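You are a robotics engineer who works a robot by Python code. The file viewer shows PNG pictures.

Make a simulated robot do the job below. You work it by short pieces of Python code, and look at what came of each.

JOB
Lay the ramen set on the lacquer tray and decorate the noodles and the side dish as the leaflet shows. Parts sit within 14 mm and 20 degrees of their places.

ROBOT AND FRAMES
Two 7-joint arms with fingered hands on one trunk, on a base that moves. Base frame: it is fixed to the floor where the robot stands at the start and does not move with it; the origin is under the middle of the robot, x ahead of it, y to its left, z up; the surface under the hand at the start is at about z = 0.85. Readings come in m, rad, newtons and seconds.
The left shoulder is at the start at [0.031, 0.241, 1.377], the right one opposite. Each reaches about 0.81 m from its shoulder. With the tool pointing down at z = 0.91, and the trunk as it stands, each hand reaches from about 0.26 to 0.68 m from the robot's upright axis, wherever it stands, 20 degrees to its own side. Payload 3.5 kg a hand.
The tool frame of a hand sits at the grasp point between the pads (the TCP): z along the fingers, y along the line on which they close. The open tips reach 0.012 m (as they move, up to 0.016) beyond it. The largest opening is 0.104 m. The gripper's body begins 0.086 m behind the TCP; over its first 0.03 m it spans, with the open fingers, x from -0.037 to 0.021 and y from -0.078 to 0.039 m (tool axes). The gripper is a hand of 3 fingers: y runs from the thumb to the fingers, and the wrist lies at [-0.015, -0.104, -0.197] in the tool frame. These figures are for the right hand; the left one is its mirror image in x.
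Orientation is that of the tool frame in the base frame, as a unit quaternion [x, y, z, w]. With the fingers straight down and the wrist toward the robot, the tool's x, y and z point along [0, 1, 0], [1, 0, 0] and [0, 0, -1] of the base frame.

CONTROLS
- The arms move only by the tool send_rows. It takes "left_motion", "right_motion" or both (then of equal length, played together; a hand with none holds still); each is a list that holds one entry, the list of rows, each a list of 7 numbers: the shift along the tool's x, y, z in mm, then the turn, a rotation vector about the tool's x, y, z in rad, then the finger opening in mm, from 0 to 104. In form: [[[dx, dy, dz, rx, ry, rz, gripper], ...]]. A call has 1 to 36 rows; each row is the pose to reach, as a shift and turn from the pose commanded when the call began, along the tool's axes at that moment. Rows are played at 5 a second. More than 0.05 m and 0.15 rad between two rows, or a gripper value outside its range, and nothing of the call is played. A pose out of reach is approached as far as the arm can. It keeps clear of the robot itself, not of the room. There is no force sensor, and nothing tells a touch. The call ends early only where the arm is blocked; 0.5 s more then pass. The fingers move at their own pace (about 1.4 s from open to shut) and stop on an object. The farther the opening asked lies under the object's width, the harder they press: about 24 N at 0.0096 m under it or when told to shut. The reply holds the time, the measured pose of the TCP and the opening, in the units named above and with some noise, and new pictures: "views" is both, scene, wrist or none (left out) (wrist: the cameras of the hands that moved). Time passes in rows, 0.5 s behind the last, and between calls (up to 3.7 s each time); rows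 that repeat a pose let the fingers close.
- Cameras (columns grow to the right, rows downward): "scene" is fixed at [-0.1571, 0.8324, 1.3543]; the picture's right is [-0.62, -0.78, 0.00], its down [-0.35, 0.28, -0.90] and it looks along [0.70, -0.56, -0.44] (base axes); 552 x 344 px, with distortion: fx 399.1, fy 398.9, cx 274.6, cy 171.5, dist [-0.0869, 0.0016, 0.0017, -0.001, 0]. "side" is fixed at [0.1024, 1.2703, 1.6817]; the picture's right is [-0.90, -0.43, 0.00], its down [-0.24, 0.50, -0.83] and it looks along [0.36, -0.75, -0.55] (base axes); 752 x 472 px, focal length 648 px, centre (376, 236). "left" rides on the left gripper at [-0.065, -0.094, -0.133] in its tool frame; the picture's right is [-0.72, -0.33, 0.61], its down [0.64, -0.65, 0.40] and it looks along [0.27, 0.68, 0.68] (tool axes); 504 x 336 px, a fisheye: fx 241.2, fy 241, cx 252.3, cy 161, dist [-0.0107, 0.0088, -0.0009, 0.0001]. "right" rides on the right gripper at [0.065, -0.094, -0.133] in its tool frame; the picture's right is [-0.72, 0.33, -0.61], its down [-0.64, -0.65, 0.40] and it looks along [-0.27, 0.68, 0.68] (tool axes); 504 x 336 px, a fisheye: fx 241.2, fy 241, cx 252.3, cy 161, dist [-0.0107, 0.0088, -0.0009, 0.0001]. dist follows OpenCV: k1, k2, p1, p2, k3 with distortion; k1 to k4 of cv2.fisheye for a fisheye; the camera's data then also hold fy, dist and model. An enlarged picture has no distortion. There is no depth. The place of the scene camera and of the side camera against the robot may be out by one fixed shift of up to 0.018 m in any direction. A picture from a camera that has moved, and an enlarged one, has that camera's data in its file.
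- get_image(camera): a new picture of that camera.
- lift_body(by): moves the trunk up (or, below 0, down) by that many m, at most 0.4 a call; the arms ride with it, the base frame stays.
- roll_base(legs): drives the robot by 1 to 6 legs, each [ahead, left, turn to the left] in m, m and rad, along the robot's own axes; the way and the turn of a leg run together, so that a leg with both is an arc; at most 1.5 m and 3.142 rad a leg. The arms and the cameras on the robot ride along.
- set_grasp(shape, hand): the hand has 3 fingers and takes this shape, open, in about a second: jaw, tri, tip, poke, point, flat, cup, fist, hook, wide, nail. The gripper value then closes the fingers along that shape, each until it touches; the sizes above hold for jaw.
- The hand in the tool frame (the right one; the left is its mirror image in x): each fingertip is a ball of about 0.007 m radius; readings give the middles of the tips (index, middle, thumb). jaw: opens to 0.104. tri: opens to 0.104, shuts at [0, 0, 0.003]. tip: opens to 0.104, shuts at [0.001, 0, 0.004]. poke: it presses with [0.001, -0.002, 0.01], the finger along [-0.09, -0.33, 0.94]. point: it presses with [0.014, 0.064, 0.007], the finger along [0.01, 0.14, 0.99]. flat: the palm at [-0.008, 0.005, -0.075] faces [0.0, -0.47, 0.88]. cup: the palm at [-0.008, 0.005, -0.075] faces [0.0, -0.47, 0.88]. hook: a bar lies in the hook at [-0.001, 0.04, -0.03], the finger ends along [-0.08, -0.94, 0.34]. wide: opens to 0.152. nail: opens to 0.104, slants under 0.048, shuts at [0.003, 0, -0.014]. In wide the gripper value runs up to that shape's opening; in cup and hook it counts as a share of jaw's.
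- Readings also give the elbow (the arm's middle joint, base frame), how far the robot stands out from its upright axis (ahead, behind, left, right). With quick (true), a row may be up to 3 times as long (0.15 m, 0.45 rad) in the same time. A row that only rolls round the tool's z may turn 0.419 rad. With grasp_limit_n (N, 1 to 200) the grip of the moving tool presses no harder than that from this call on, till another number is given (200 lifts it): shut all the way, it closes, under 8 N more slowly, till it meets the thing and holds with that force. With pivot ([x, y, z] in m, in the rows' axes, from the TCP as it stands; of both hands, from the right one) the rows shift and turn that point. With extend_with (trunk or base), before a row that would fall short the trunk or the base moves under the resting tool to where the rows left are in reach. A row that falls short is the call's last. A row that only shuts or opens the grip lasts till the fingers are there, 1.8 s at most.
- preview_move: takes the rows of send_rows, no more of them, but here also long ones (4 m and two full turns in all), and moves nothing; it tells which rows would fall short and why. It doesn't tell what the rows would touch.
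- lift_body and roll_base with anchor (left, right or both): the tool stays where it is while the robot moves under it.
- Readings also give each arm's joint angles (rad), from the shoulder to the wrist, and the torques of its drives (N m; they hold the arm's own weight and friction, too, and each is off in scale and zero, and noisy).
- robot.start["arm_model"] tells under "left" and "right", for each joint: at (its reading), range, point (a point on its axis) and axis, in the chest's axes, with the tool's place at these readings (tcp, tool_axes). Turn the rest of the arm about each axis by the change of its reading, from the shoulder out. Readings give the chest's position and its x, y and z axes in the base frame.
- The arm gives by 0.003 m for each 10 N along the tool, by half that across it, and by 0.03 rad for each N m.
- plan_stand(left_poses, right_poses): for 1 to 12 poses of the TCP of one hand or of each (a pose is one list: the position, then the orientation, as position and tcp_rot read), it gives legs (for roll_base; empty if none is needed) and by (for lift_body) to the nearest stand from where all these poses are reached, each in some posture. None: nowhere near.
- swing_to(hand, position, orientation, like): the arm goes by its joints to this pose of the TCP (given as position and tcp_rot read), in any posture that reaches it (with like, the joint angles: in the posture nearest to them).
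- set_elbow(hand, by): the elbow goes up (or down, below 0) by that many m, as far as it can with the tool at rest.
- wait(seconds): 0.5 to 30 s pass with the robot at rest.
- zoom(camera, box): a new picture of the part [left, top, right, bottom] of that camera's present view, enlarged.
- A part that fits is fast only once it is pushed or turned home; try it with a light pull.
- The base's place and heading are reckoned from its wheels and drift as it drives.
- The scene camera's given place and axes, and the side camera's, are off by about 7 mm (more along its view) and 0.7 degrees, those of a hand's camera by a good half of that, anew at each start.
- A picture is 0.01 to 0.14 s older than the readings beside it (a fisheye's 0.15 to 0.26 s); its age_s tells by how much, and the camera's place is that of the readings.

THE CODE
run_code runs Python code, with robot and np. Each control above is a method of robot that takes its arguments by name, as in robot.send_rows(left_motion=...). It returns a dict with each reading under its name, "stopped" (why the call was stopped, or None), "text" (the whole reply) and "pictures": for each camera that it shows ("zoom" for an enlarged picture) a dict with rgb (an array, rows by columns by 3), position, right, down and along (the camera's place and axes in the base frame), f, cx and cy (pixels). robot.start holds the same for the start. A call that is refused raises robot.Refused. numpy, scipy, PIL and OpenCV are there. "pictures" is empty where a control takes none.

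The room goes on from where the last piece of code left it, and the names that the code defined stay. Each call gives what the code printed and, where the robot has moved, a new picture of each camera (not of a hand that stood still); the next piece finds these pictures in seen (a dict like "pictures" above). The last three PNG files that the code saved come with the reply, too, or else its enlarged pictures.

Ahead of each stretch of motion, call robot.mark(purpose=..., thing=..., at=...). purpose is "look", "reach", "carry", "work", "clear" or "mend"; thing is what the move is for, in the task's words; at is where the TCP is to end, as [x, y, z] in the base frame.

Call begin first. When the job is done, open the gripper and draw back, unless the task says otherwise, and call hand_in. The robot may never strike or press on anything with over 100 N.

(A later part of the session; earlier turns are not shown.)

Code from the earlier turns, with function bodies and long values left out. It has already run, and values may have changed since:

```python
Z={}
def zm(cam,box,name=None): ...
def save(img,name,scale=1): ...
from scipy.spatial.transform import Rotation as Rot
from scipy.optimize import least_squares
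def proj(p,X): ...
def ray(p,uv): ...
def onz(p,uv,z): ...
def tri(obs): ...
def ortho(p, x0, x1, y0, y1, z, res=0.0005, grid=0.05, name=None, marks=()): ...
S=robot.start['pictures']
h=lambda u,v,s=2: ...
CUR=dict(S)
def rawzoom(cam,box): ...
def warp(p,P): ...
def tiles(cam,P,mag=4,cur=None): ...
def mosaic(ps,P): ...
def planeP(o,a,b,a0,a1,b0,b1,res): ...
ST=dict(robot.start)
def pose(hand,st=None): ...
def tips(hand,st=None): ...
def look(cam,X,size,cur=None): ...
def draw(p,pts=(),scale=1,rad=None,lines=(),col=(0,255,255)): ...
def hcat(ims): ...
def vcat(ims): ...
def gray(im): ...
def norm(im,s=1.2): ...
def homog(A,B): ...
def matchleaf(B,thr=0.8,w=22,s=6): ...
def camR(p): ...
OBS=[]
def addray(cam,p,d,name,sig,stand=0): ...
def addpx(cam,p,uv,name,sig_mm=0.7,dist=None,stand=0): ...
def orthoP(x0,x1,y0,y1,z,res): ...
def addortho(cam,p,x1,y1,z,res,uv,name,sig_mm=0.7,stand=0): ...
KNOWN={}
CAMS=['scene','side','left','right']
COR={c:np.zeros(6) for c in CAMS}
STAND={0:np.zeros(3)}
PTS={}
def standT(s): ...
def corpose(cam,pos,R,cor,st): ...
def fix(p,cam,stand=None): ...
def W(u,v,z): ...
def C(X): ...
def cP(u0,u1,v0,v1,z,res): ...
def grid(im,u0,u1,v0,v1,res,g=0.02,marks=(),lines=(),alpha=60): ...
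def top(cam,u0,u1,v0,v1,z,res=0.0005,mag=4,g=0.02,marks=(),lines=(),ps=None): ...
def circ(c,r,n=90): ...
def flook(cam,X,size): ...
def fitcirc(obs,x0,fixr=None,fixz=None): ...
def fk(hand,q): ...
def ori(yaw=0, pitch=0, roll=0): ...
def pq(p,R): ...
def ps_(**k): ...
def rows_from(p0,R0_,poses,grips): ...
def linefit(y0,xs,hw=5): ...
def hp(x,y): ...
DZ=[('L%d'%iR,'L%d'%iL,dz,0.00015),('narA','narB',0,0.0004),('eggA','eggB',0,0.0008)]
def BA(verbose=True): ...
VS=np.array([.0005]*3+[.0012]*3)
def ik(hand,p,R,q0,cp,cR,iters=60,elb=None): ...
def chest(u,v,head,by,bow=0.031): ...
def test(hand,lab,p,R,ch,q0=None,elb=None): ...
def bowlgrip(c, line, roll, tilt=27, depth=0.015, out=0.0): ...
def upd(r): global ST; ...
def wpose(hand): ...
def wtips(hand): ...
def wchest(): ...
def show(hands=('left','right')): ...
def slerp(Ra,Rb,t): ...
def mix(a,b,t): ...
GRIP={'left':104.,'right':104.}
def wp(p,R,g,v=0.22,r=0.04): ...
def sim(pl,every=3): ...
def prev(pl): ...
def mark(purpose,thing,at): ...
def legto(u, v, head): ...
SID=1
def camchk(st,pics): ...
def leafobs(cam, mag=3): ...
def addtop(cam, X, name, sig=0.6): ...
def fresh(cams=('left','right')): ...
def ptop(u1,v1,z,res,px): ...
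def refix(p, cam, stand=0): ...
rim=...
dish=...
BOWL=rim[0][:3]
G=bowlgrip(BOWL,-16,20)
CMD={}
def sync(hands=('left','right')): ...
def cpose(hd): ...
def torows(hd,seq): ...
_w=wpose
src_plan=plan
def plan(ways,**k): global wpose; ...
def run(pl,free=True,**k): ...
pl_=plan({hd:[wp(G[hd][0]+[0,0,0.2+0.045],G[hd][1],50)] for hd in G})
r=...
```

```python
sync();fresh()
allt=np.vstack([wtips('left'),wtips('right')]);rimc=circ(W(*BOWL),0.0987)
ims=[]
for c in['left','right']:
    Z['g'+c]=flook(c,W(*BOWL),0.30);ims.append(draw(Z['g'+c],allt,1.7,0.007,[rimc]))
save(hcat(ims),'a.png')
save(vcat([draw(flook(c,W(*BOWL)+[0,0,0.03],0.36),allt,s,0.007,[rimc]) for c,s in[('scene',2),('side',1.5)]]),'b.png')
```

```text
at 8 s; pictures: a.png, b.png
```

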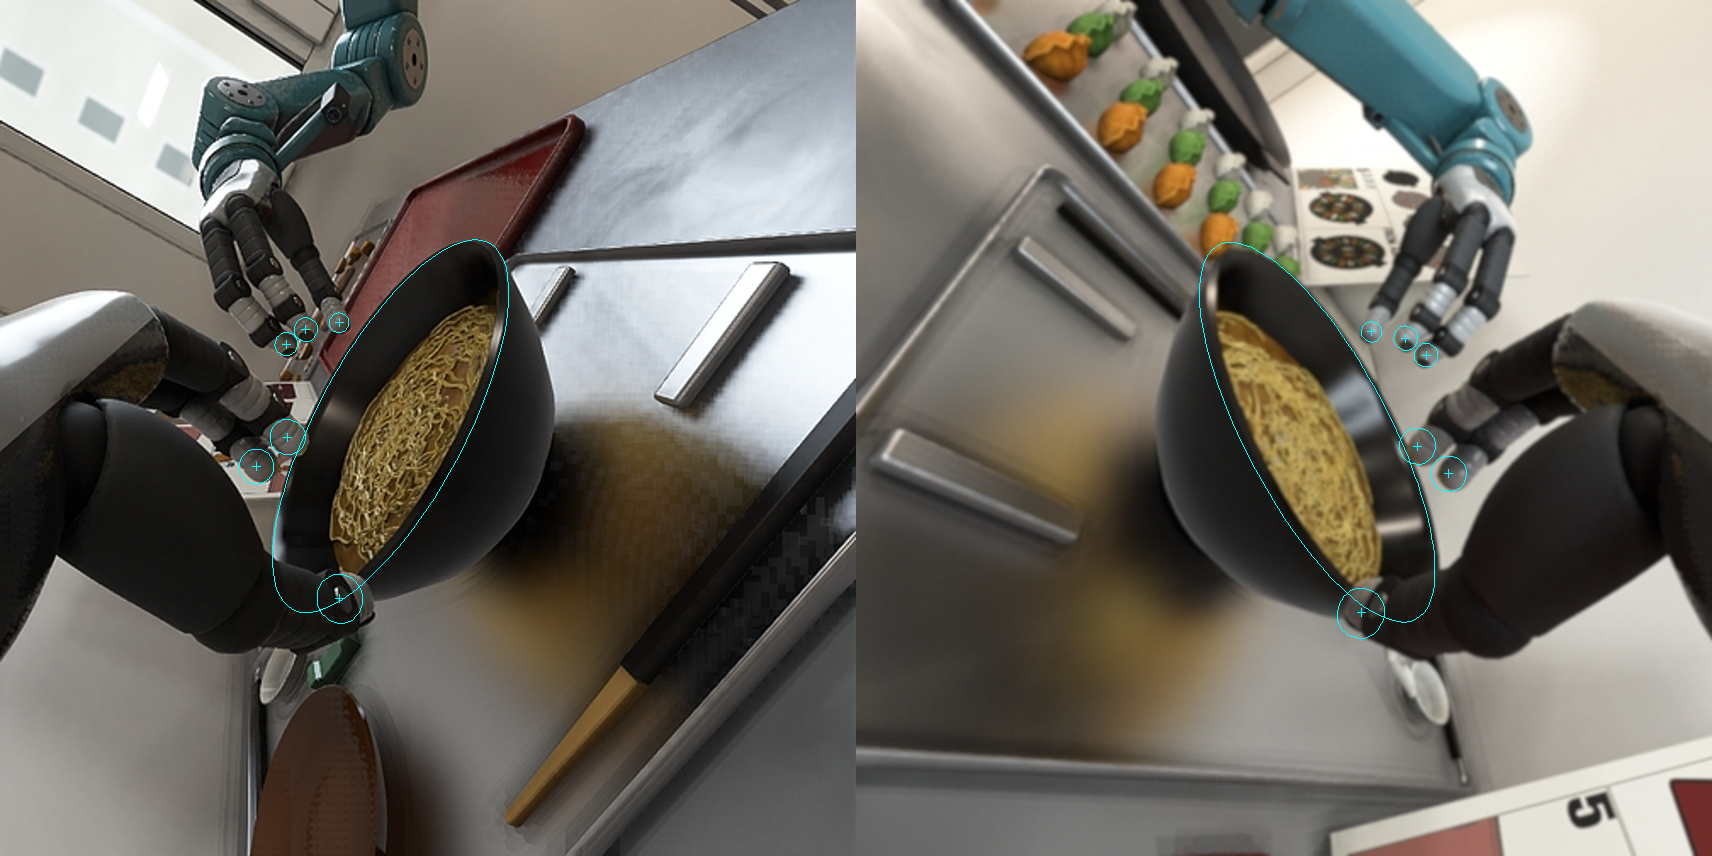

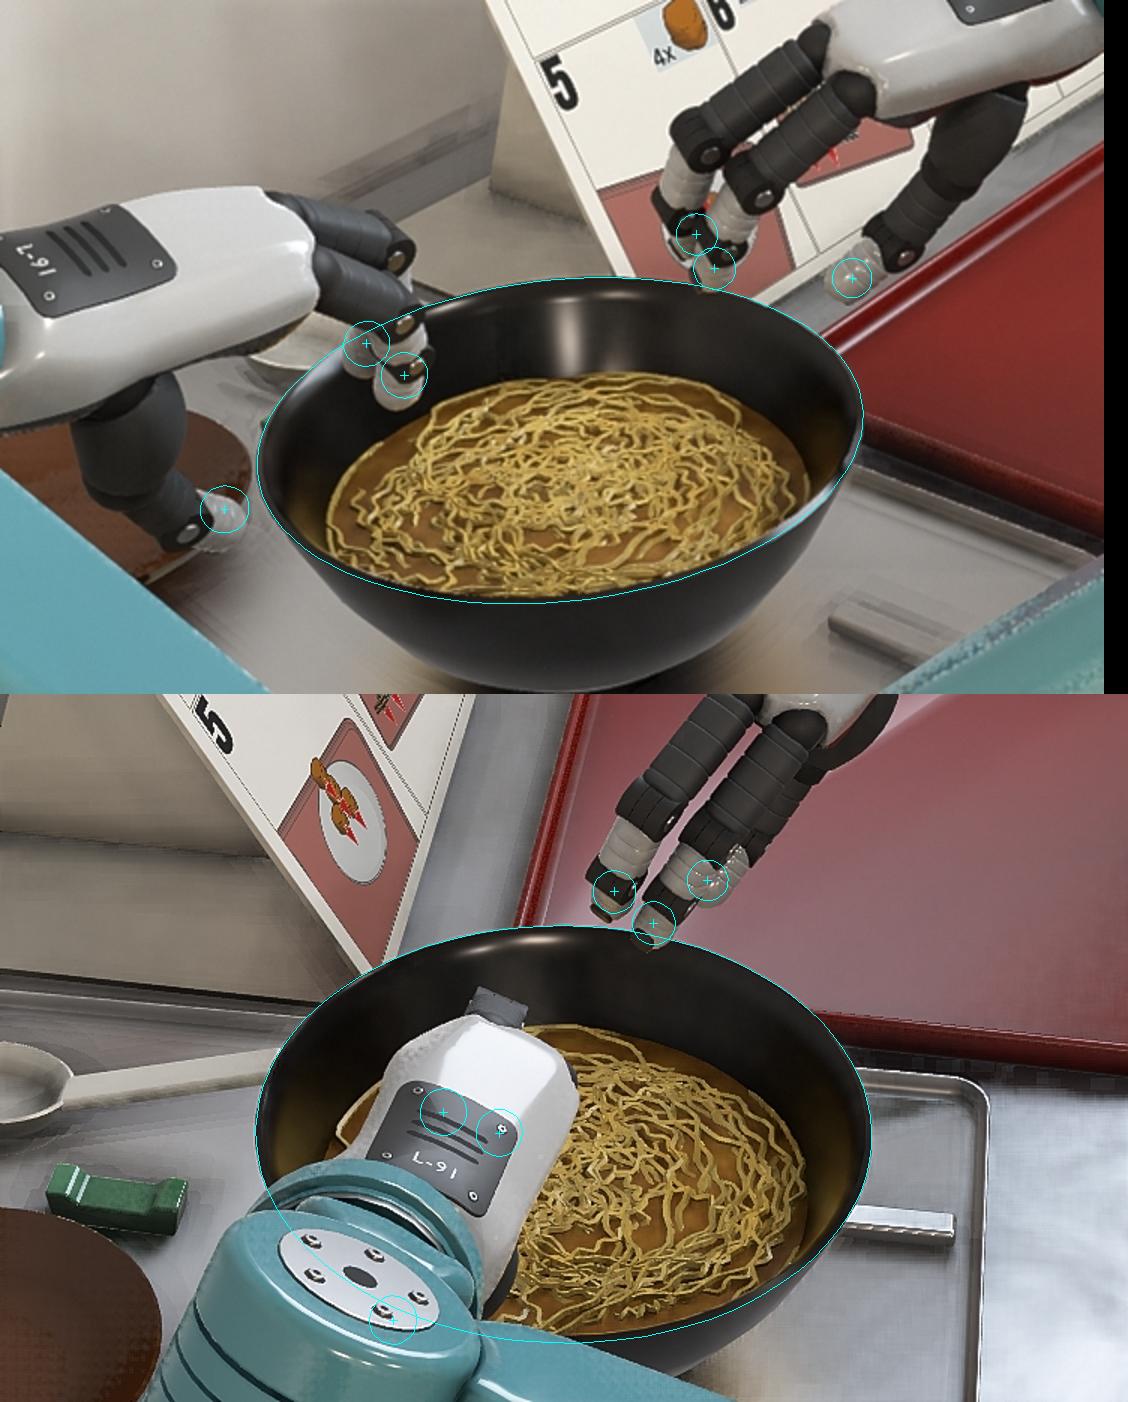

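```python
def rlook(cam,X,size): return look(cam,X,size,fix(CUR[cam],cam))
tl,tr=wtips('left'),wtips('right')
Q={};ims=[]
for k,(c,X,s) in enumerate([('scene',tl.mean(0),0.13),('scene',tr.mean(0),0.13),('side',tr.mean(0),0.13),('right',tl.mean(0),0.07),('left',tr.mean(0),0.07)]):
    Q[k]=rlook(c,X,s);ims.append(draw(fix(Q[k],c),allt,{'scene':1.5,'side':1.1}.get(c,1.0),0.007))
save(vcat([hcat(ims[:2]),hcat(ims[2:])]),'a.png');print([i.shape for i in ims])
ims=[]
for k,(c,n,s) in enumerate([('left','cAt',0.04),('left','cAm',0.04),('left','cAb',0.05),('left','b1n',0.05),('right','b1n',0.06),('right','b2n',0.06)]):
    Q[10+k]=rlook(c,PTS[n],s);ims.append(draw(fix(Q[10+k],c),[PTS[n]],1))
save(vcat([hcat(ims[:3]),hcat(ims[3:])]),'b.png')
```

```text
[(520, 828, 3), (520, 828, 3), (519, 827, 3), (504, 504, 3), (504, 504, 3)]
at 8 s; pictures: a.png, b.png
```

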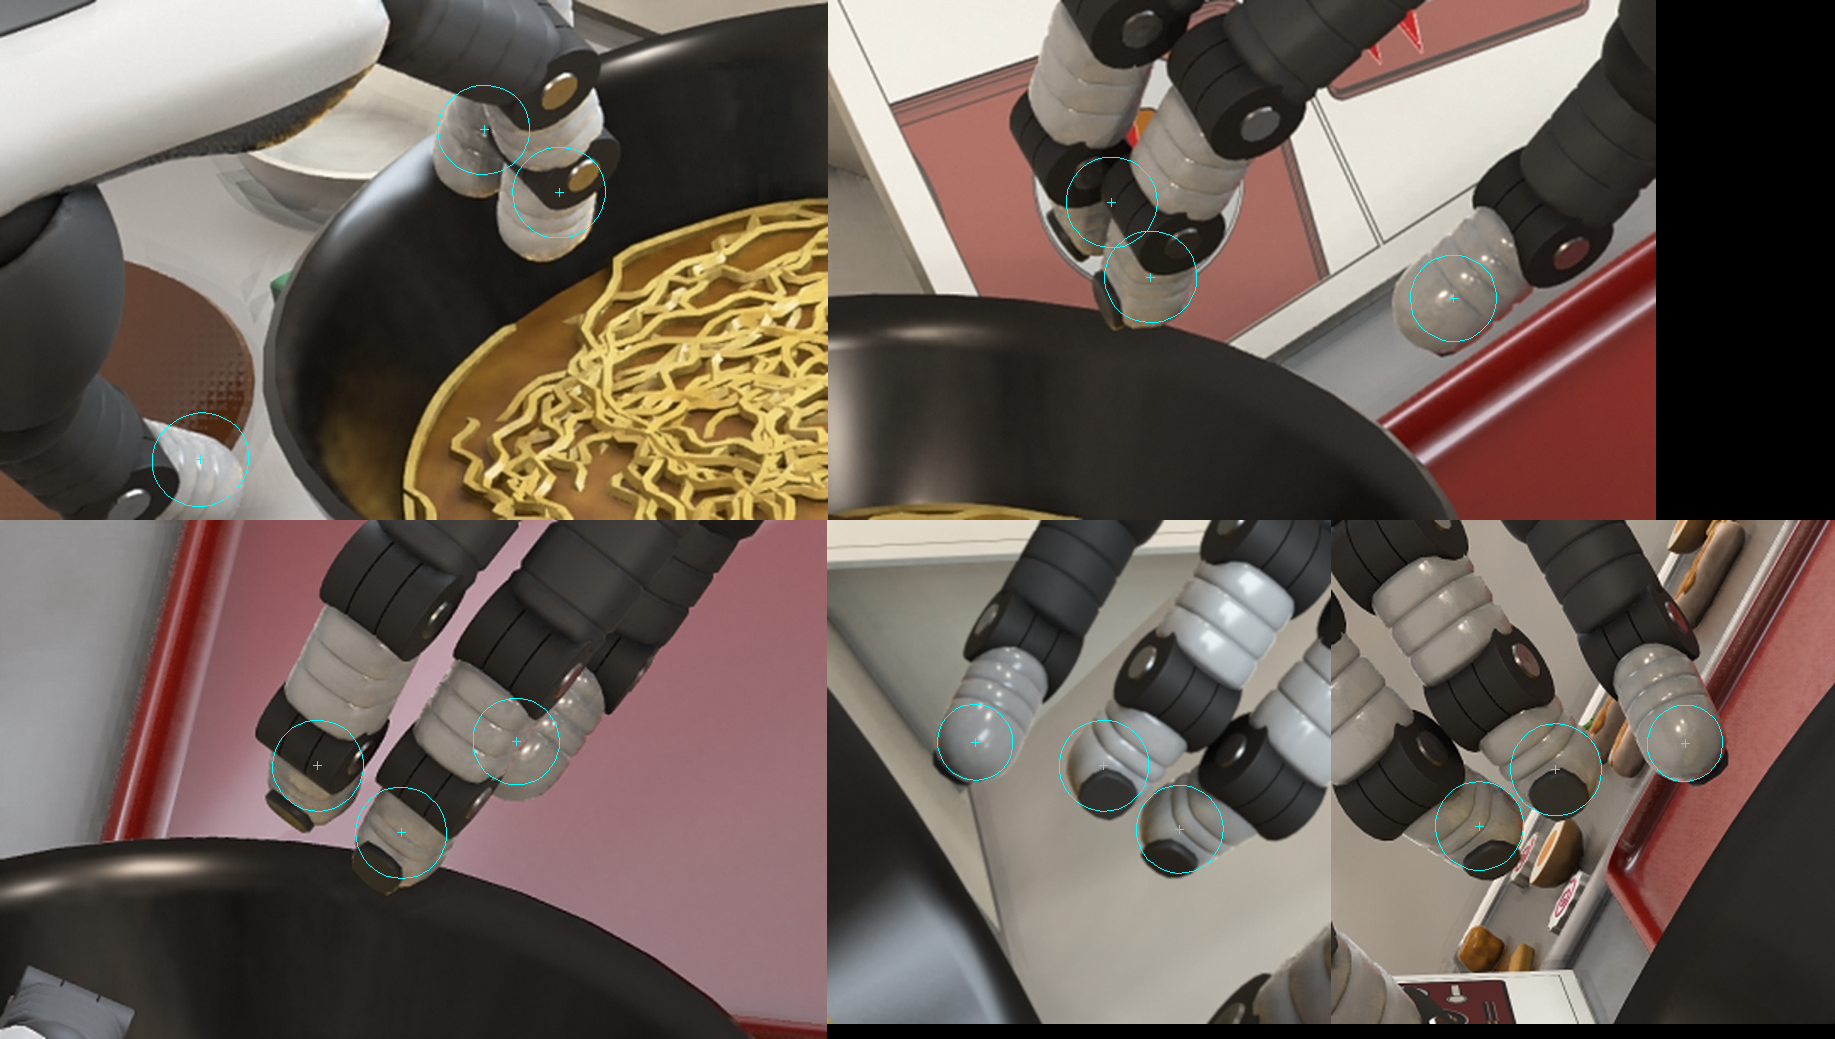

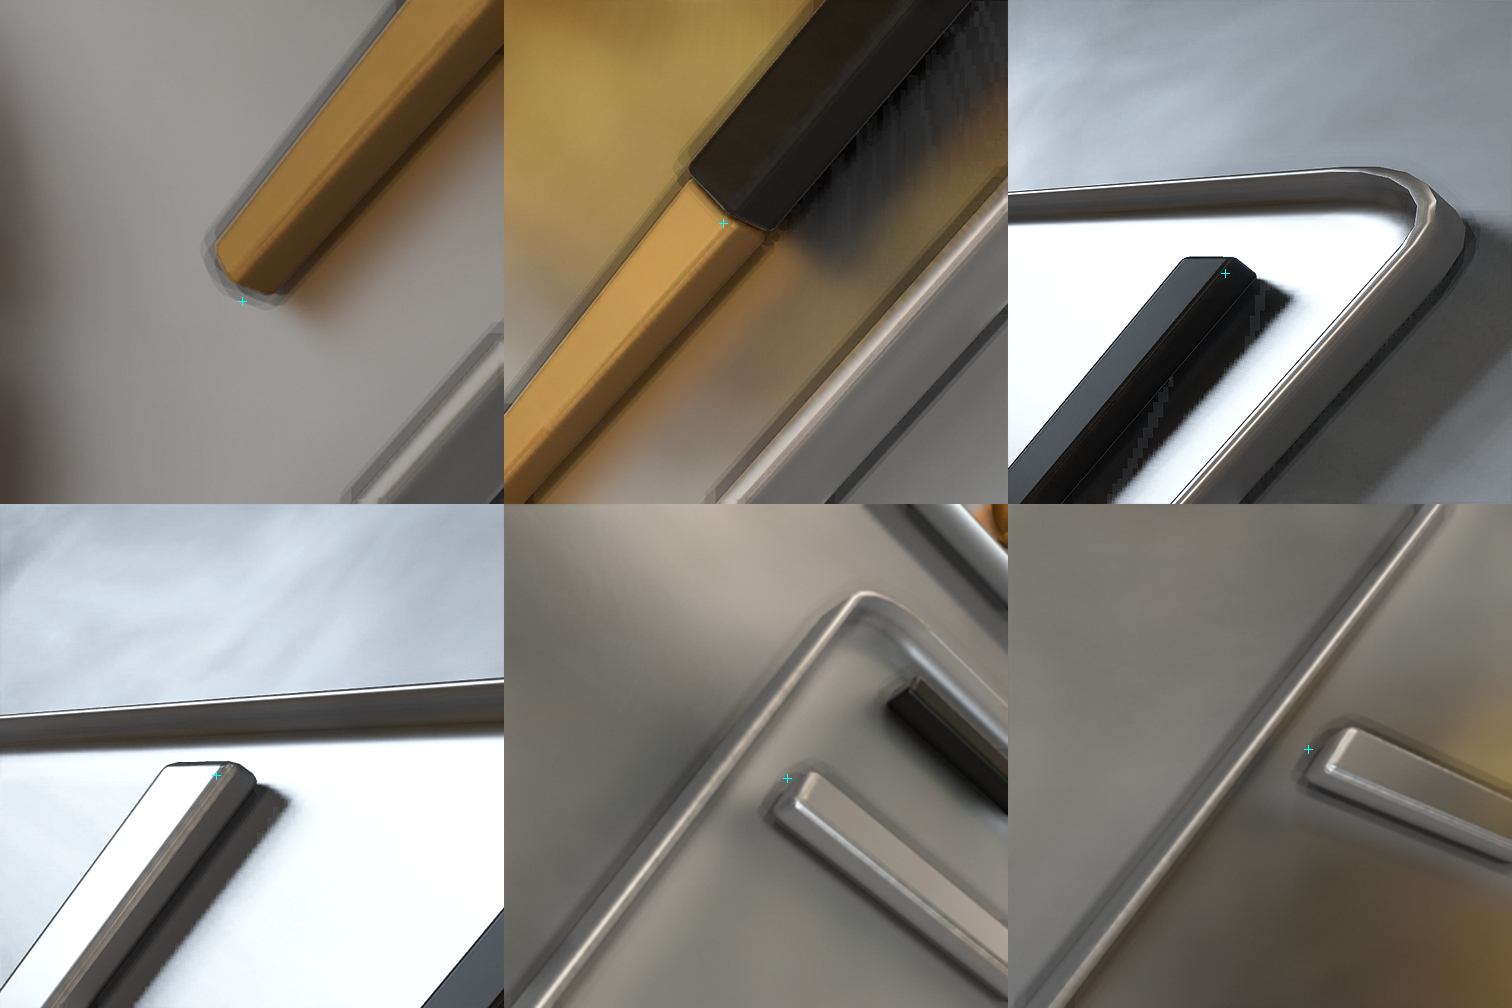

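```python
KS={n:0 for n in KNOWN}
def BA(verbose=True):
    from collections import Counter
    cnt=Counter(o[5] for o in OBS);obs=[o for o in OBS if cnt[o[5]]>1 or o[5] in KNOWN]
    names=sorted({o[5] for o in obs if o[5] not in KNOWN});ni={n:i for i,n in enumerate(names)}
    sts=sorted({o[1] for o in obs}-{0});si={s:i for i,s in enumerate(sts)}
    X0=[]
    for n in names:
        A=np.zeros((3,3));b=np.zeros(3)
        for o in obs:
            if o[5]==n:
                pos,R=corpose(o[0],o[2],o[3],COR[o[0]],STAND.get(o[1],np.zeros(3)));d=R@o[4];M=np.eye(3)-np.outer(d,d);A+=M;b+=M@pos
        X0.append(PTS[n] if n in PTS else np.linalg.solve(A+1e-9*np.eye(3),b))
    ci=np.array([CAMS.index(o[0]) for o in obs]);sx=np.array([si[o[1]]+1 if (o[1] and o[0] in('left','right')) else 0 for o in obs])
    kx=np.array([si[KS[o[5]]]+1 if KS.get(o[5],0) else 0 for o in obs])
    keys=[(o[0],)+tuple(np.round(o[2],4)) if o[0] in('left','right') else None for o in obs]
    uk=sorted({k for k in keys if k});vi=np.array([uk.index(k)+1 if k else 0 for k in keys]);nv=len(uk)
    P=np.array([o[2] for o in obs]);Rs=np.array([o[3] for o in obs]);D=np.array([o[4] for o in obs]);sg=np.array([o[6] for o in obs])
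    E1=np.cross(D,[0.03,1,0.02]);E1/=np.linalg.norm(E1,axis=1)[:,None];E2=np.cross(D,E1)
    pi=np.array([ni.get(o[5],-1) for o in obs]);K=np.array([KNOWN.get(o[5],np.zeros(3)) for o in obs])
    pr=np.array([[.012]*3+[.012]*3]*2+[[.003]*3+[.005]*3]*2)
    ns=len(sts);o1=24+3*ns;o2=o1+6*nv
    def f(x):
        c=x[:24].reshape(4,6);s=np.vstack([np.zeros(3),x[24:o1].reshape(-1,3)]);V=np.vstack([np.zeros(6),x[o1:o2].reshape(-1,6)]);X=x[o2:].reshape(-1,3)
        k=s[kx];cs,sn=np.cos(k[:,2]),np.sin(k[:,2]);Kw=np.c_[cs*K[:,0]-sn*K[:,1]+k[:,0],sn*K[:,0]+cs*K[:,1]+k[:,1],K[:,2]]
        Wp=np.where((pi>=0)[:,None],X[pi],Kw)
        ss=s[sx];w=Wp-np.c_[ss[:,:2],np.zeros(len(ss))];cs,sn=np.cos(ss[:,2]),np.sin(ss[:,2])
        w=np.c_[cs*w[:,0]+sn*w[:,1],-sn*w[:,0]+cs*w[:,1],w[:,2]]
        v=np.einsum('nji,nj->ni',Rs,w-P)-c[ci,:3]-V[vi,:3]
        v=np.einsum('nji,nj->ni',Rot.from_rotvec(c[:,3:]).as_matrix()[ci],v);v=v-np.cross(V[vi,3:],v);v/=np.linalg.norm(v,axis=1)[:,None]
        return np.r_[(v*E1).sum(1)/sg,(v*E2).sum(1)/sg,(c/pr).ravel(),(s[1:]/[.03,.03,.04]).ravel(),(V[1:]/VS).ravel(),[(X[ni[a]][2]-X[ni[b]][2]-d)/s_ for a,b,d,s_ in DZ]]
    x0=np.r_[np.concatenate([COR[c] for c in CAMS]),np.array([STAND.get(s,np.zeros(3)) for s in sts]).ravel(),np.zeros(6*nv),np.ravel(X0)]
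    sol=least_squares(f,x0,loss='soft_l1',f_scale=2,x_scale=0.001,max_nfev=40);x=sol.x
    sd=np.sqrt(np.diag(np.linalg.inv(sol.jac.T@sol.jac+1e-6*np.eye(len(x)))))
    for i,c in enumerate(CAMS):
        COR[c]=x[6*i:6*i+6]
        if verbose:print(c,np.round(COR[c][:3]*1e3,1),np.round(np.degrees(COR[c][3:]),2),'sd',np.round(sd[6*i:6*i+3]*1e3,1),np.round(np.degrees(sd[6*i+3:6*i+6]),2))
    for s,i in si.items():
        STAND[s]=x[24+3*i:27+3*i]
        if verbose:print('stand',s,np.round(STAND[s]*1e3,1),'sd',np.round(sd[24+3*i:27+3*i]*1e3,1))
    for n,i in ni.items():PTS[n]=x[o2+3*i:o2+3+3*i]
    if verbose:
        for k,v in zip(uk,x[o1:o2].reshape(-1,6)):print('  view',k[0],np.round(k[1:],2),np.round(v*1e3,1))
    r=f(x);n=len(obs);e=np.hypot(r[:n],r[n:2*n])
    if verbose:print('rms',np.sqrt((e**2).mean()).round(2),[(obs[i][0],obs[i][5],float(round(e[i],1))) for i in np.argsort(-e)[:6]])
VS=np.array([.0008]*3+[.0012]*3)
for hd in['left','right']:
    for i,t in enumerate(tips(hd)):KNOWN['g%s%d'%(hd,i)]=t;KS['g%s%d'%(hd,i)]=1
def ap(k,c,uv,s,n,sig,d): addpx(c,Q[k],(uv[0]/s,uv[1]/s),n,sig,d,1 if c in('left','right') else 0)
ap(0,'scene',(543,216),1.5,'gleft0',1.1,0.8);ap(0,'scene',(477,152),1.5,'gleft1',1.1,0.8)
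ap(1,'scene',(1438-828,305),1.5,'gright2',1.1,0.85);ap(1,'scene',(1146-828,284),1.5,'gright0',1.1,0.85)
ap(2,'side',(398,842-520),1.1,'gright0',1.1,1.1);ap(2,'side',(312,780-520),1.1,'gright1',1.1,1.1)
ap(3,'right',(980-827,745-520),1,'gleft2',1.1,0.3);ap(3,'right',(1108-827,768-520),1,'gleft0',1.1,0.25);ap(3,'right',(1182-827,830-520),1,'gleft1',1.1,0.25)
ap(4,'left',(1683-1331,742-520),1,'gright2',1.1,0.3);ap(4,'left',(1558-1331,769-520),1,'gright0',1.1,0.25);ap(4,'left',(1481-1331,827-520),1,'gright1',1.1,0.25)
ap(10,'left',(224,264),1,'cAt',0.5,0.22);ap(11,'left',(712-504,195),1,'cAm',0.5,0.18);ap(12,'left',(1206-1008,258),1,'cAb',0.5,0.2)
ap(13,'left',(197,764-504),1,'b1n',0.6,0.2);ap(14,'right',(805-504,784-504),1,'b1n',0.6,0.3);ap(15,'right',(1339-1008,746-504),1,'b2n',0.6,0.2);ap(14,'right',(912-504,681-504),1,'cAb',0.7,0.35)
BA()
for n in PTS:
    if n[0] not in 'Lk':print(n,np.round(C(PTS[n]),4))
def refit():
    for n in('bowl','dish'):
        for c in('scene','side','left'):Z[n+c]=refix(Z[n+c],c)
    rim=fitcirc([(Z['bowlscene'],2,[(175,380),(240,275),(420,177),(630,150),(830,190),(920,255),(946,330),(560,566)]),
    (Z['bowlside'],1.5,[(245,355),(275,265),(400,160),(620,110),(800,138),(940,220),(1012,370),(640,627)]),
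    (Z['bowlleft'],2,[(605,128),(500,177),(383,345),(327,530),(310,680),(330,865),(385,975)])],[0.6,0.35,0.93,0.1])
    dish=fitcirc([(Z['dishscene'],2,[(161,410),(210,305),(400,187),(660,139),(850,184),(914,280),(840,408),(700,495),(450,550),(250,520)]),
    (Z['dishside'],1.5,[(195,400),(240,263),(400,135),(610,94),(800,135),(930,320),(850,502),(540,627),(300,575)]),
    (Z['dishleft'],2,[(610,157),(500,225),(400,410),(366,600),(390,735),(700,240)])],[0.75,0.43,0.87,0.06]);print(rim,dish);return rim[0][:3],dish[0][:3]
BOWL,DISH=refit()
allt=np.vstack([wtips('left'),wtips('right')]);rimc=circ(W(*BOWL),0.0987)
save(hcat([draw(flook(c,W(*BOWL),0.24),allt,1.7,0.007,[rimc]) for c in['left','right']]),'a.png')
```

```text
scene [  1.4 -11.5   6.7] [0.47 0.16 0.37] sd [1.7 1.3 1.8] [0.09 0.1  0.09]
side [ 4.  -9.2  1.5] [-0.09 -0.12  0.23] sd [2.5 1.3 2.5] [0.06 0.11 0.1 ]
left [ 0.2 -2.2  3.3] [ 0.1   0.08 -0.26] sd [0.7 0.8 0.8] [0.11 0.11 0.09]
right [ 0.1  0.8 -1.6] [-0.01 -0.24  0.09] sd [0.8 0.8 0.8] [0.13 0.1  0.08]
stand 1 [-0.3 -4.9 -1.5] sd [0.9 1.1 1.5]
  view left [0.24 0.3  1.25] [ 0.4 -0.   0.9 -0.9 -0.2  0.5]
  view left [0.29 0.08 1.25] [-0.3 -0.4 -0.8  0.9  0.3 -1.2]
  view left [0.34 0.73 1.02] [-0.1  0.3  0.1  0.1  0.   0.4]
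  view right [0.31 0.11 1.26] [ 0.3  0.6  0.1 -0.2 -0.3  0.6]
  view right [0.34 0.3  1.02] [-0.3 -0.1 -0.7  0.  -0.1  0.1]
  view right [ 0.36 -0.12  1.26] [-0.  -0.4  0.4  0.2  0.3 -0.5]
rms 0.43 [('side', 'right0', 2.3), ('scene', 'left0', 2.0), ('scene', 'left1', 2.0), ('scene', 'gleft0', 2.0), ('left', 'left2', 1.9), ('side', 'eggB', 1.8)]
b1f [0.5004 0.4258 0.8586]
b1n [0.443  0.4275 0.8596]
b2n [0.4456 0.307  0.8589]
cAb [0.4469 0.4804 0.8599]
cAm [0.5852 0.4838 0.8602]
cAt [0.6536 0.4854 0.8596]
eggA [ 0.6356 -0.3296  0.8706]
eggB [ 0.455  -0.4722  0.8704]
narA [ 0.645  -0.2569  0.8634]
narB [ 0.6576 -0.4309  0.8633]
(array([0.5714, 0.3647, 0.9406, 0.0983]), np.float64(1.52)) (array([0.754 , 0.433 , 0.8792, 0.0625]), np.float64(1.01))
at 8 s; pictures: a.png
```

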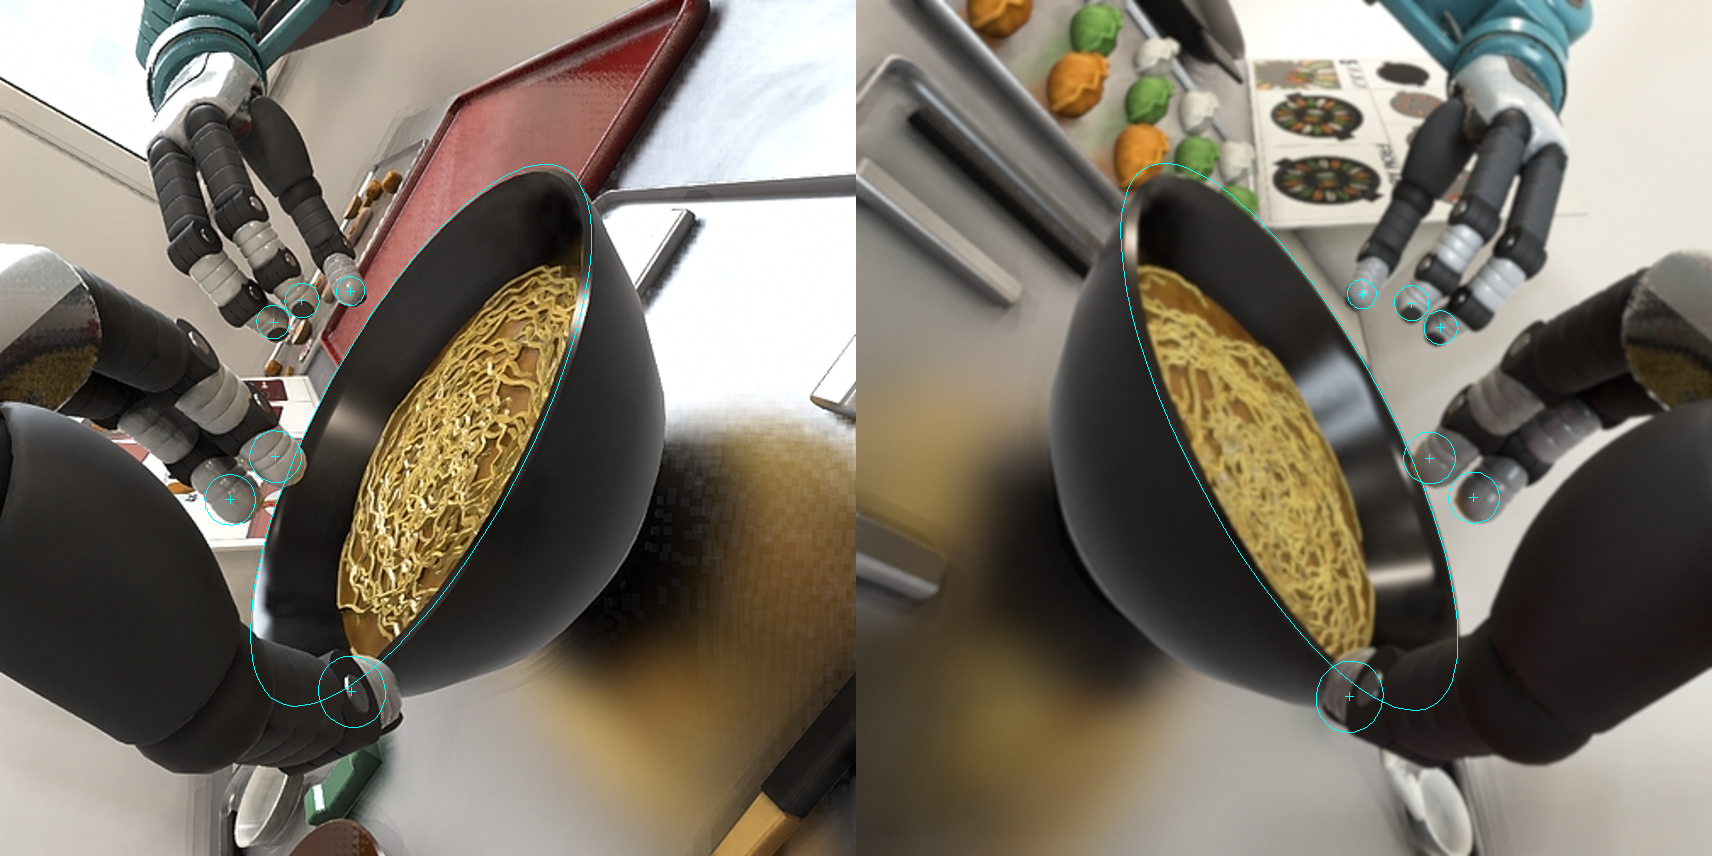

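```python
BOWL=np.array([0.572,0.365,0.9406])
G=bowlgrip(BOWL,-16,20,depth=0.0155);G1=bowlgrip(BOWL,-16,20,depth=-0.012)
mark('reach','bowl of noodles',G['left'][0])
pl_=plan({hd:[wp(G1[hd][0],G[hd][1],36,v=0.1,r=0.015),wp(G[hd][0],G[hd][1],22,v=0.06)] for hd in G})
for hd in pl_: pl_[hd]+=[(G[hd][0],G[hd][1],0.)]*2
r=run(pl_,free=False);show()
fresh()
allt=np.vstack([wtips('left'),wtips('right')]);rimc=circ(W(*BOWL),0.0987)
save(hcat([draw(flook(c,W(*BOWL),0.24),allt,1.7,0.007,[rimc]) for c in['left','right']]),'a.png')
```

```text
left 6 rows; off mm [-0.9  0.3 -0.5] deg [-0.3  0.2  0. ] w 0.0007 elb [0.326 0.598 0.987]
right 6 rows; off mm [-0.2 -0.3 -1. ] deg [-0.   0.2 -0.2] w 0.0011 elb [ 0.25  -0.067  0.986]
t 11.4 stopped None base [-0.0498, 0.2247, 0.004] chest [0.065 0.208 1.178] bow 8.7
  left [0.5958 0.4516 0.9263] yaw -106.1 z [ 0.213 -0.509 -0.834] jaw w 0.0007 elbow [0.326 0.598 0.987] q [ 0.6   0.73  0.19  1.24  1.77 -1.75 -1.66]
    tips [[-7.5, 7.8, 4.3], [9.3, 7.6, 3.1], [-0.4, -5.2, 2.5]] tq [8.3, 9.13, 3.31, 3.6, 0.14, -0.1, 0.0]
  right [0.5471 0.2784 0.9258] yaw 74.2 z [ 0.443  0.317 -0.838] jaw w 0.0011 elbow [ 0.25  -0.067  0.986] q [ 0.99 -0.   -1.03  1.46  0.96 -0.74 -0.57]
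    tips [[7.4, 6.1, 4.6], [-12.2, 8.3, 2.8], [0.1, -6.6, 2.1]] tq [11.23, -3.59, 3.47, 3.11, 0.17, 0.67, 0.2]
at 11 s; pictures: scene, right, left, side, a.png
```

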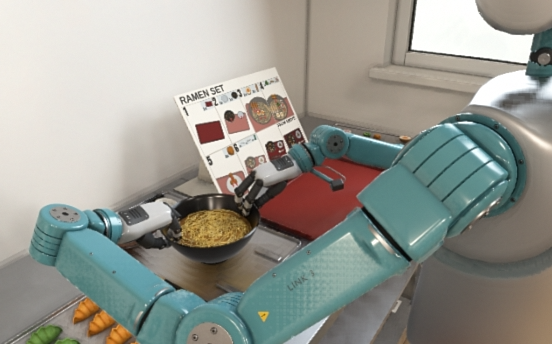

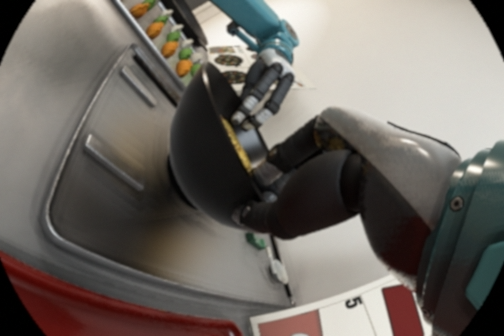

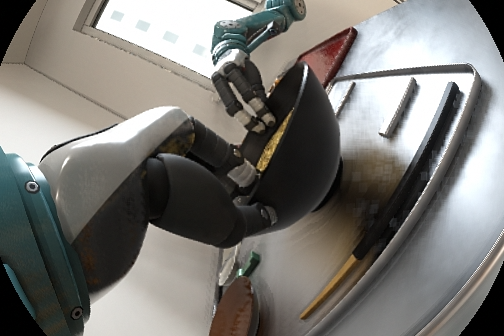

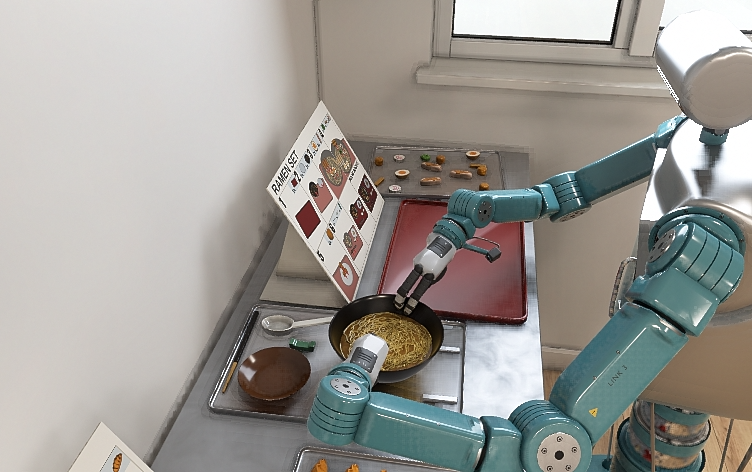

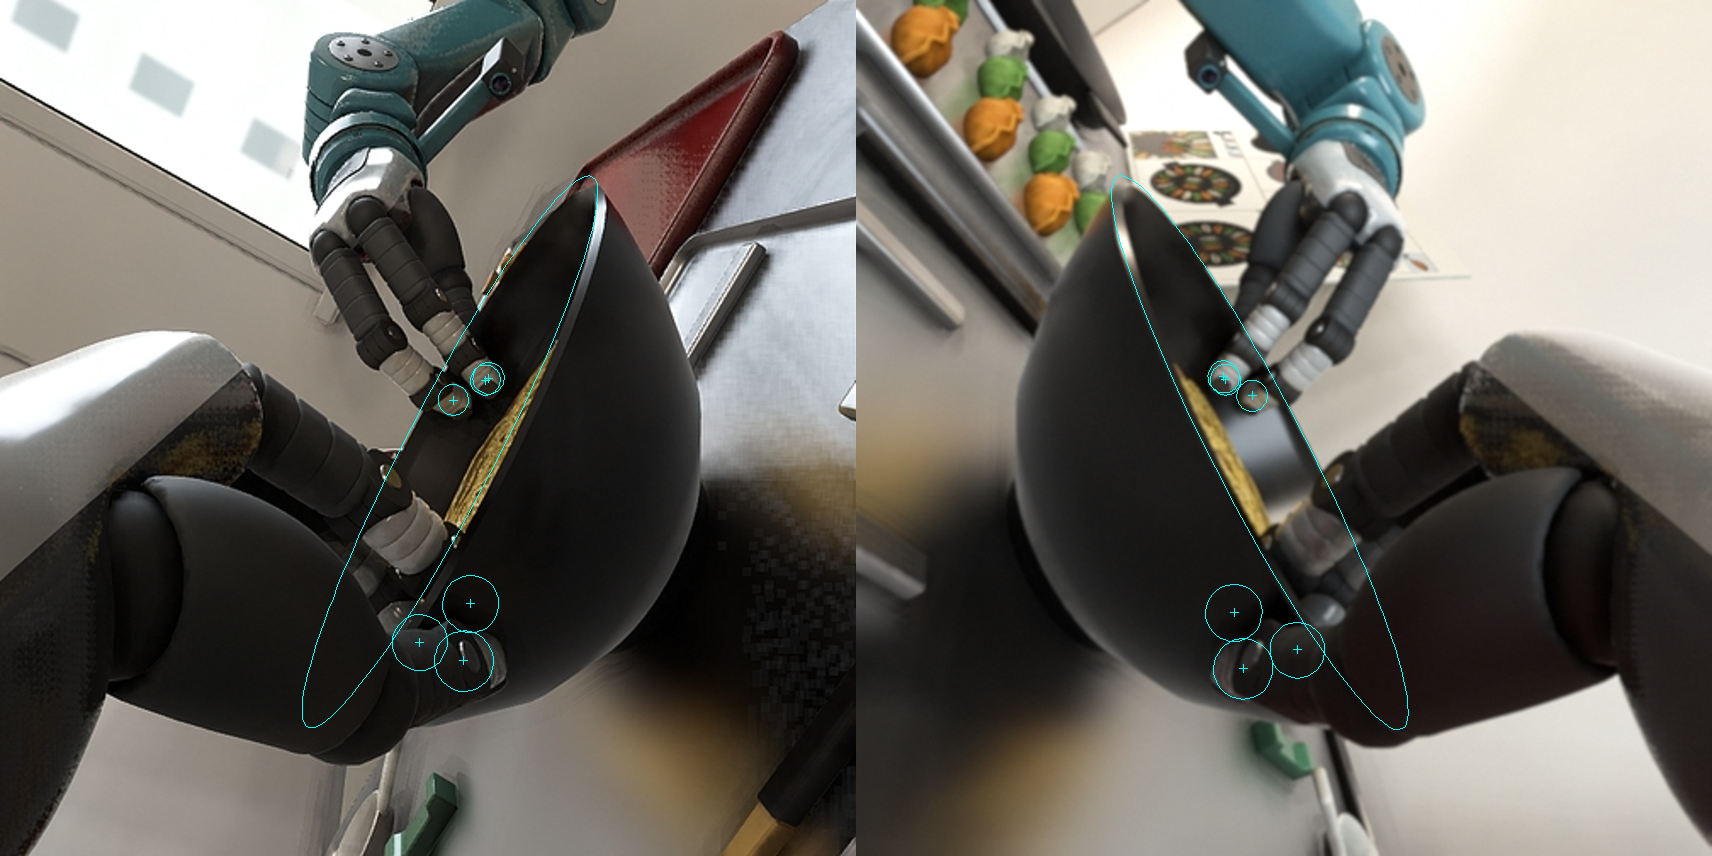

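```python
TRAY=np.array([0.4713,0.004])
def tr(X,Y): return TRAY+np.array([Y,-X])*1e-3
BT=tr(-85,34.5);print(BT)
dB=W(BT[0]-BOWL[0],BT[1]-BOWL[1],0)
pl_=plan({hd:[wp(G[hd][0]+[0,0,0.04],G[hd][1],0,v=0.06,r=0.02),wp(G[hd][0]+dB+[0,0,0.04],G[hd][1],0,v=0.13,r=0.02),wp(G[hd][0]+dB+[0,0,0.014],G[hd][1],0,v=0.05)] for hd in G},acc=0.2)
ok=prev(pl_);sim(pl_,5)
if ok:
    mark('carry','bowl of noodles',G['left'][0]+dB)
    r=run(pl_,free=False);show();fresh()
    rimc=circ(W(BT[0],BT[1],BOWL[2]+0.014),0.0987)
    save(hcat([draw(flook(c,W(BT[0],BT[1],0.92),0.26),[],1.7,0.007,[rimc]) for c in['left','right']]),'a.png')
    save(vcat([draw(flook(c,W(BT[0],BT[1],0.92),0.36),[],s,0.007,[rimc]) for c,s in[('scene',2),('side',1.5)]]),'b.png')
```

```text
[0.5058 0.089 ]
17 rows: every row is in reach
left 4 [0.587 0.411 0.967] g0 err 0.000 0.00 q [ 0.61  0.71  0.18  1.45  1.77 -1.7  -1.46] elb [0.33 0.59 0.99] wr [0.59 0.6  1.09]
left 9 [0.557 0.288 0.967] g0 err 0.000 0.00 q [ 0.58  0.54  0.03  1.75  1.61 -1.51 -1.22] elb [0.32 0.55 0.95] wr [0.56 0.47 1.09]
left 14 [0.531 0.177 0.957] g0 err 0.000 0.00 q [ 0.62  0.37 -0.19  1.84  1.37 -1.36 -1.06] elb [0.33 0.49 0.93] wr [0.53 0.36 1.08]
left 16 [0.531 0.175 0.941] g0 err 0.000 0.00 q [ 0.59  0.36 -0.2   1.82  1.37 -1.34 -1.1 ] elb [0.32 0.49 0.93] wr [0.53 0.36 1.06]
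right 4 [0.537 0.238 0.967] g0 err 0.000 0.00 q [ 1.02  0.1  -0.97  1.62  0.99 -0.84 -0.51] elb [ 0.25 -0.1   0.99] wr [0.44 0.08 1.09]
right 9 [0.508 0.115 0.967] g0 err 0.000 0.00 q [ 0.95  0.45 -0.84  1.83  1.28 -0.87 -0.68] elb [ 0.19 -0.19  0.99] wr [ 0.41 -0.04  1.09]
right 14 [0.482 0.005 0.957] g0 err 0.000 0.00 q [ 0.84  0.71 -0.68  1.85  1.62 -0.9  -0.99] elb [ 0.13 -0.25  1.  ] wr [ 0.38 -0.15  1.08]
right 16 [0.481 0.003 0.941] g0 err 0.000 0.00 q [ 0.8   0.71 -0.68  1.83  1.63 -0.89 -1.04] elb [ 0.13 -0.25  1.  ] wr [ 0.38 -0.16  1.06]
left 17 rows; off mm [1.2 0.3 0.3] deg [-0.3  0.1 -0. ] w 0.0001 elb [0.317 0.494 0.931]
right 17 rows; off mm [ 0.9 -0.9  0.6] deg [-0.1  0.3 -0.3] w 0.0002 elb [ 0.125 -0.248  0.995]
t 15.3 stopped None base [-0.0498, 0.2246, 0.004] chest [0.065 0.208 1.178] bow 8.7
  left [0.5317 0.1756 0.9411] yaw -106.1 z [ 0.211 -0.509 -0.835] jaw w 0.0001 elbow [0.317 0.494 0.931] q [ 0.59  0.37 -0.2   1.82  1.38 -1.33 -1.1 ]
    tips [[-7.2, 8.5, 3.7], [10.1, 8.1, 4.1], [-0.4, -5.2, 2.5]] tq [11.43, 3.08, 4.53, 4.79, 0.79, 1.06, -0.05]
  right [0.482  0.0018 0.9414] yaw 74.3 z [ 0.443  0.32  -0.838] jaw w 0.0002 elbow [ 0.125 -0.248  0.995] q [ 0.8   0.7  -0.67  1.82  1.63 -0.9  -1.05]
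    tips [[7.4, 6.1, 4.6], [-11.2, 8.4, 4.6], [-0.1, -7.3, 3.6]] tq [11.72, 3.13, 6.03, 2.89, 0.46, 1.2, 0.26]
at 15 s; pictures: scene, right, left, side, a.png, b.png
```

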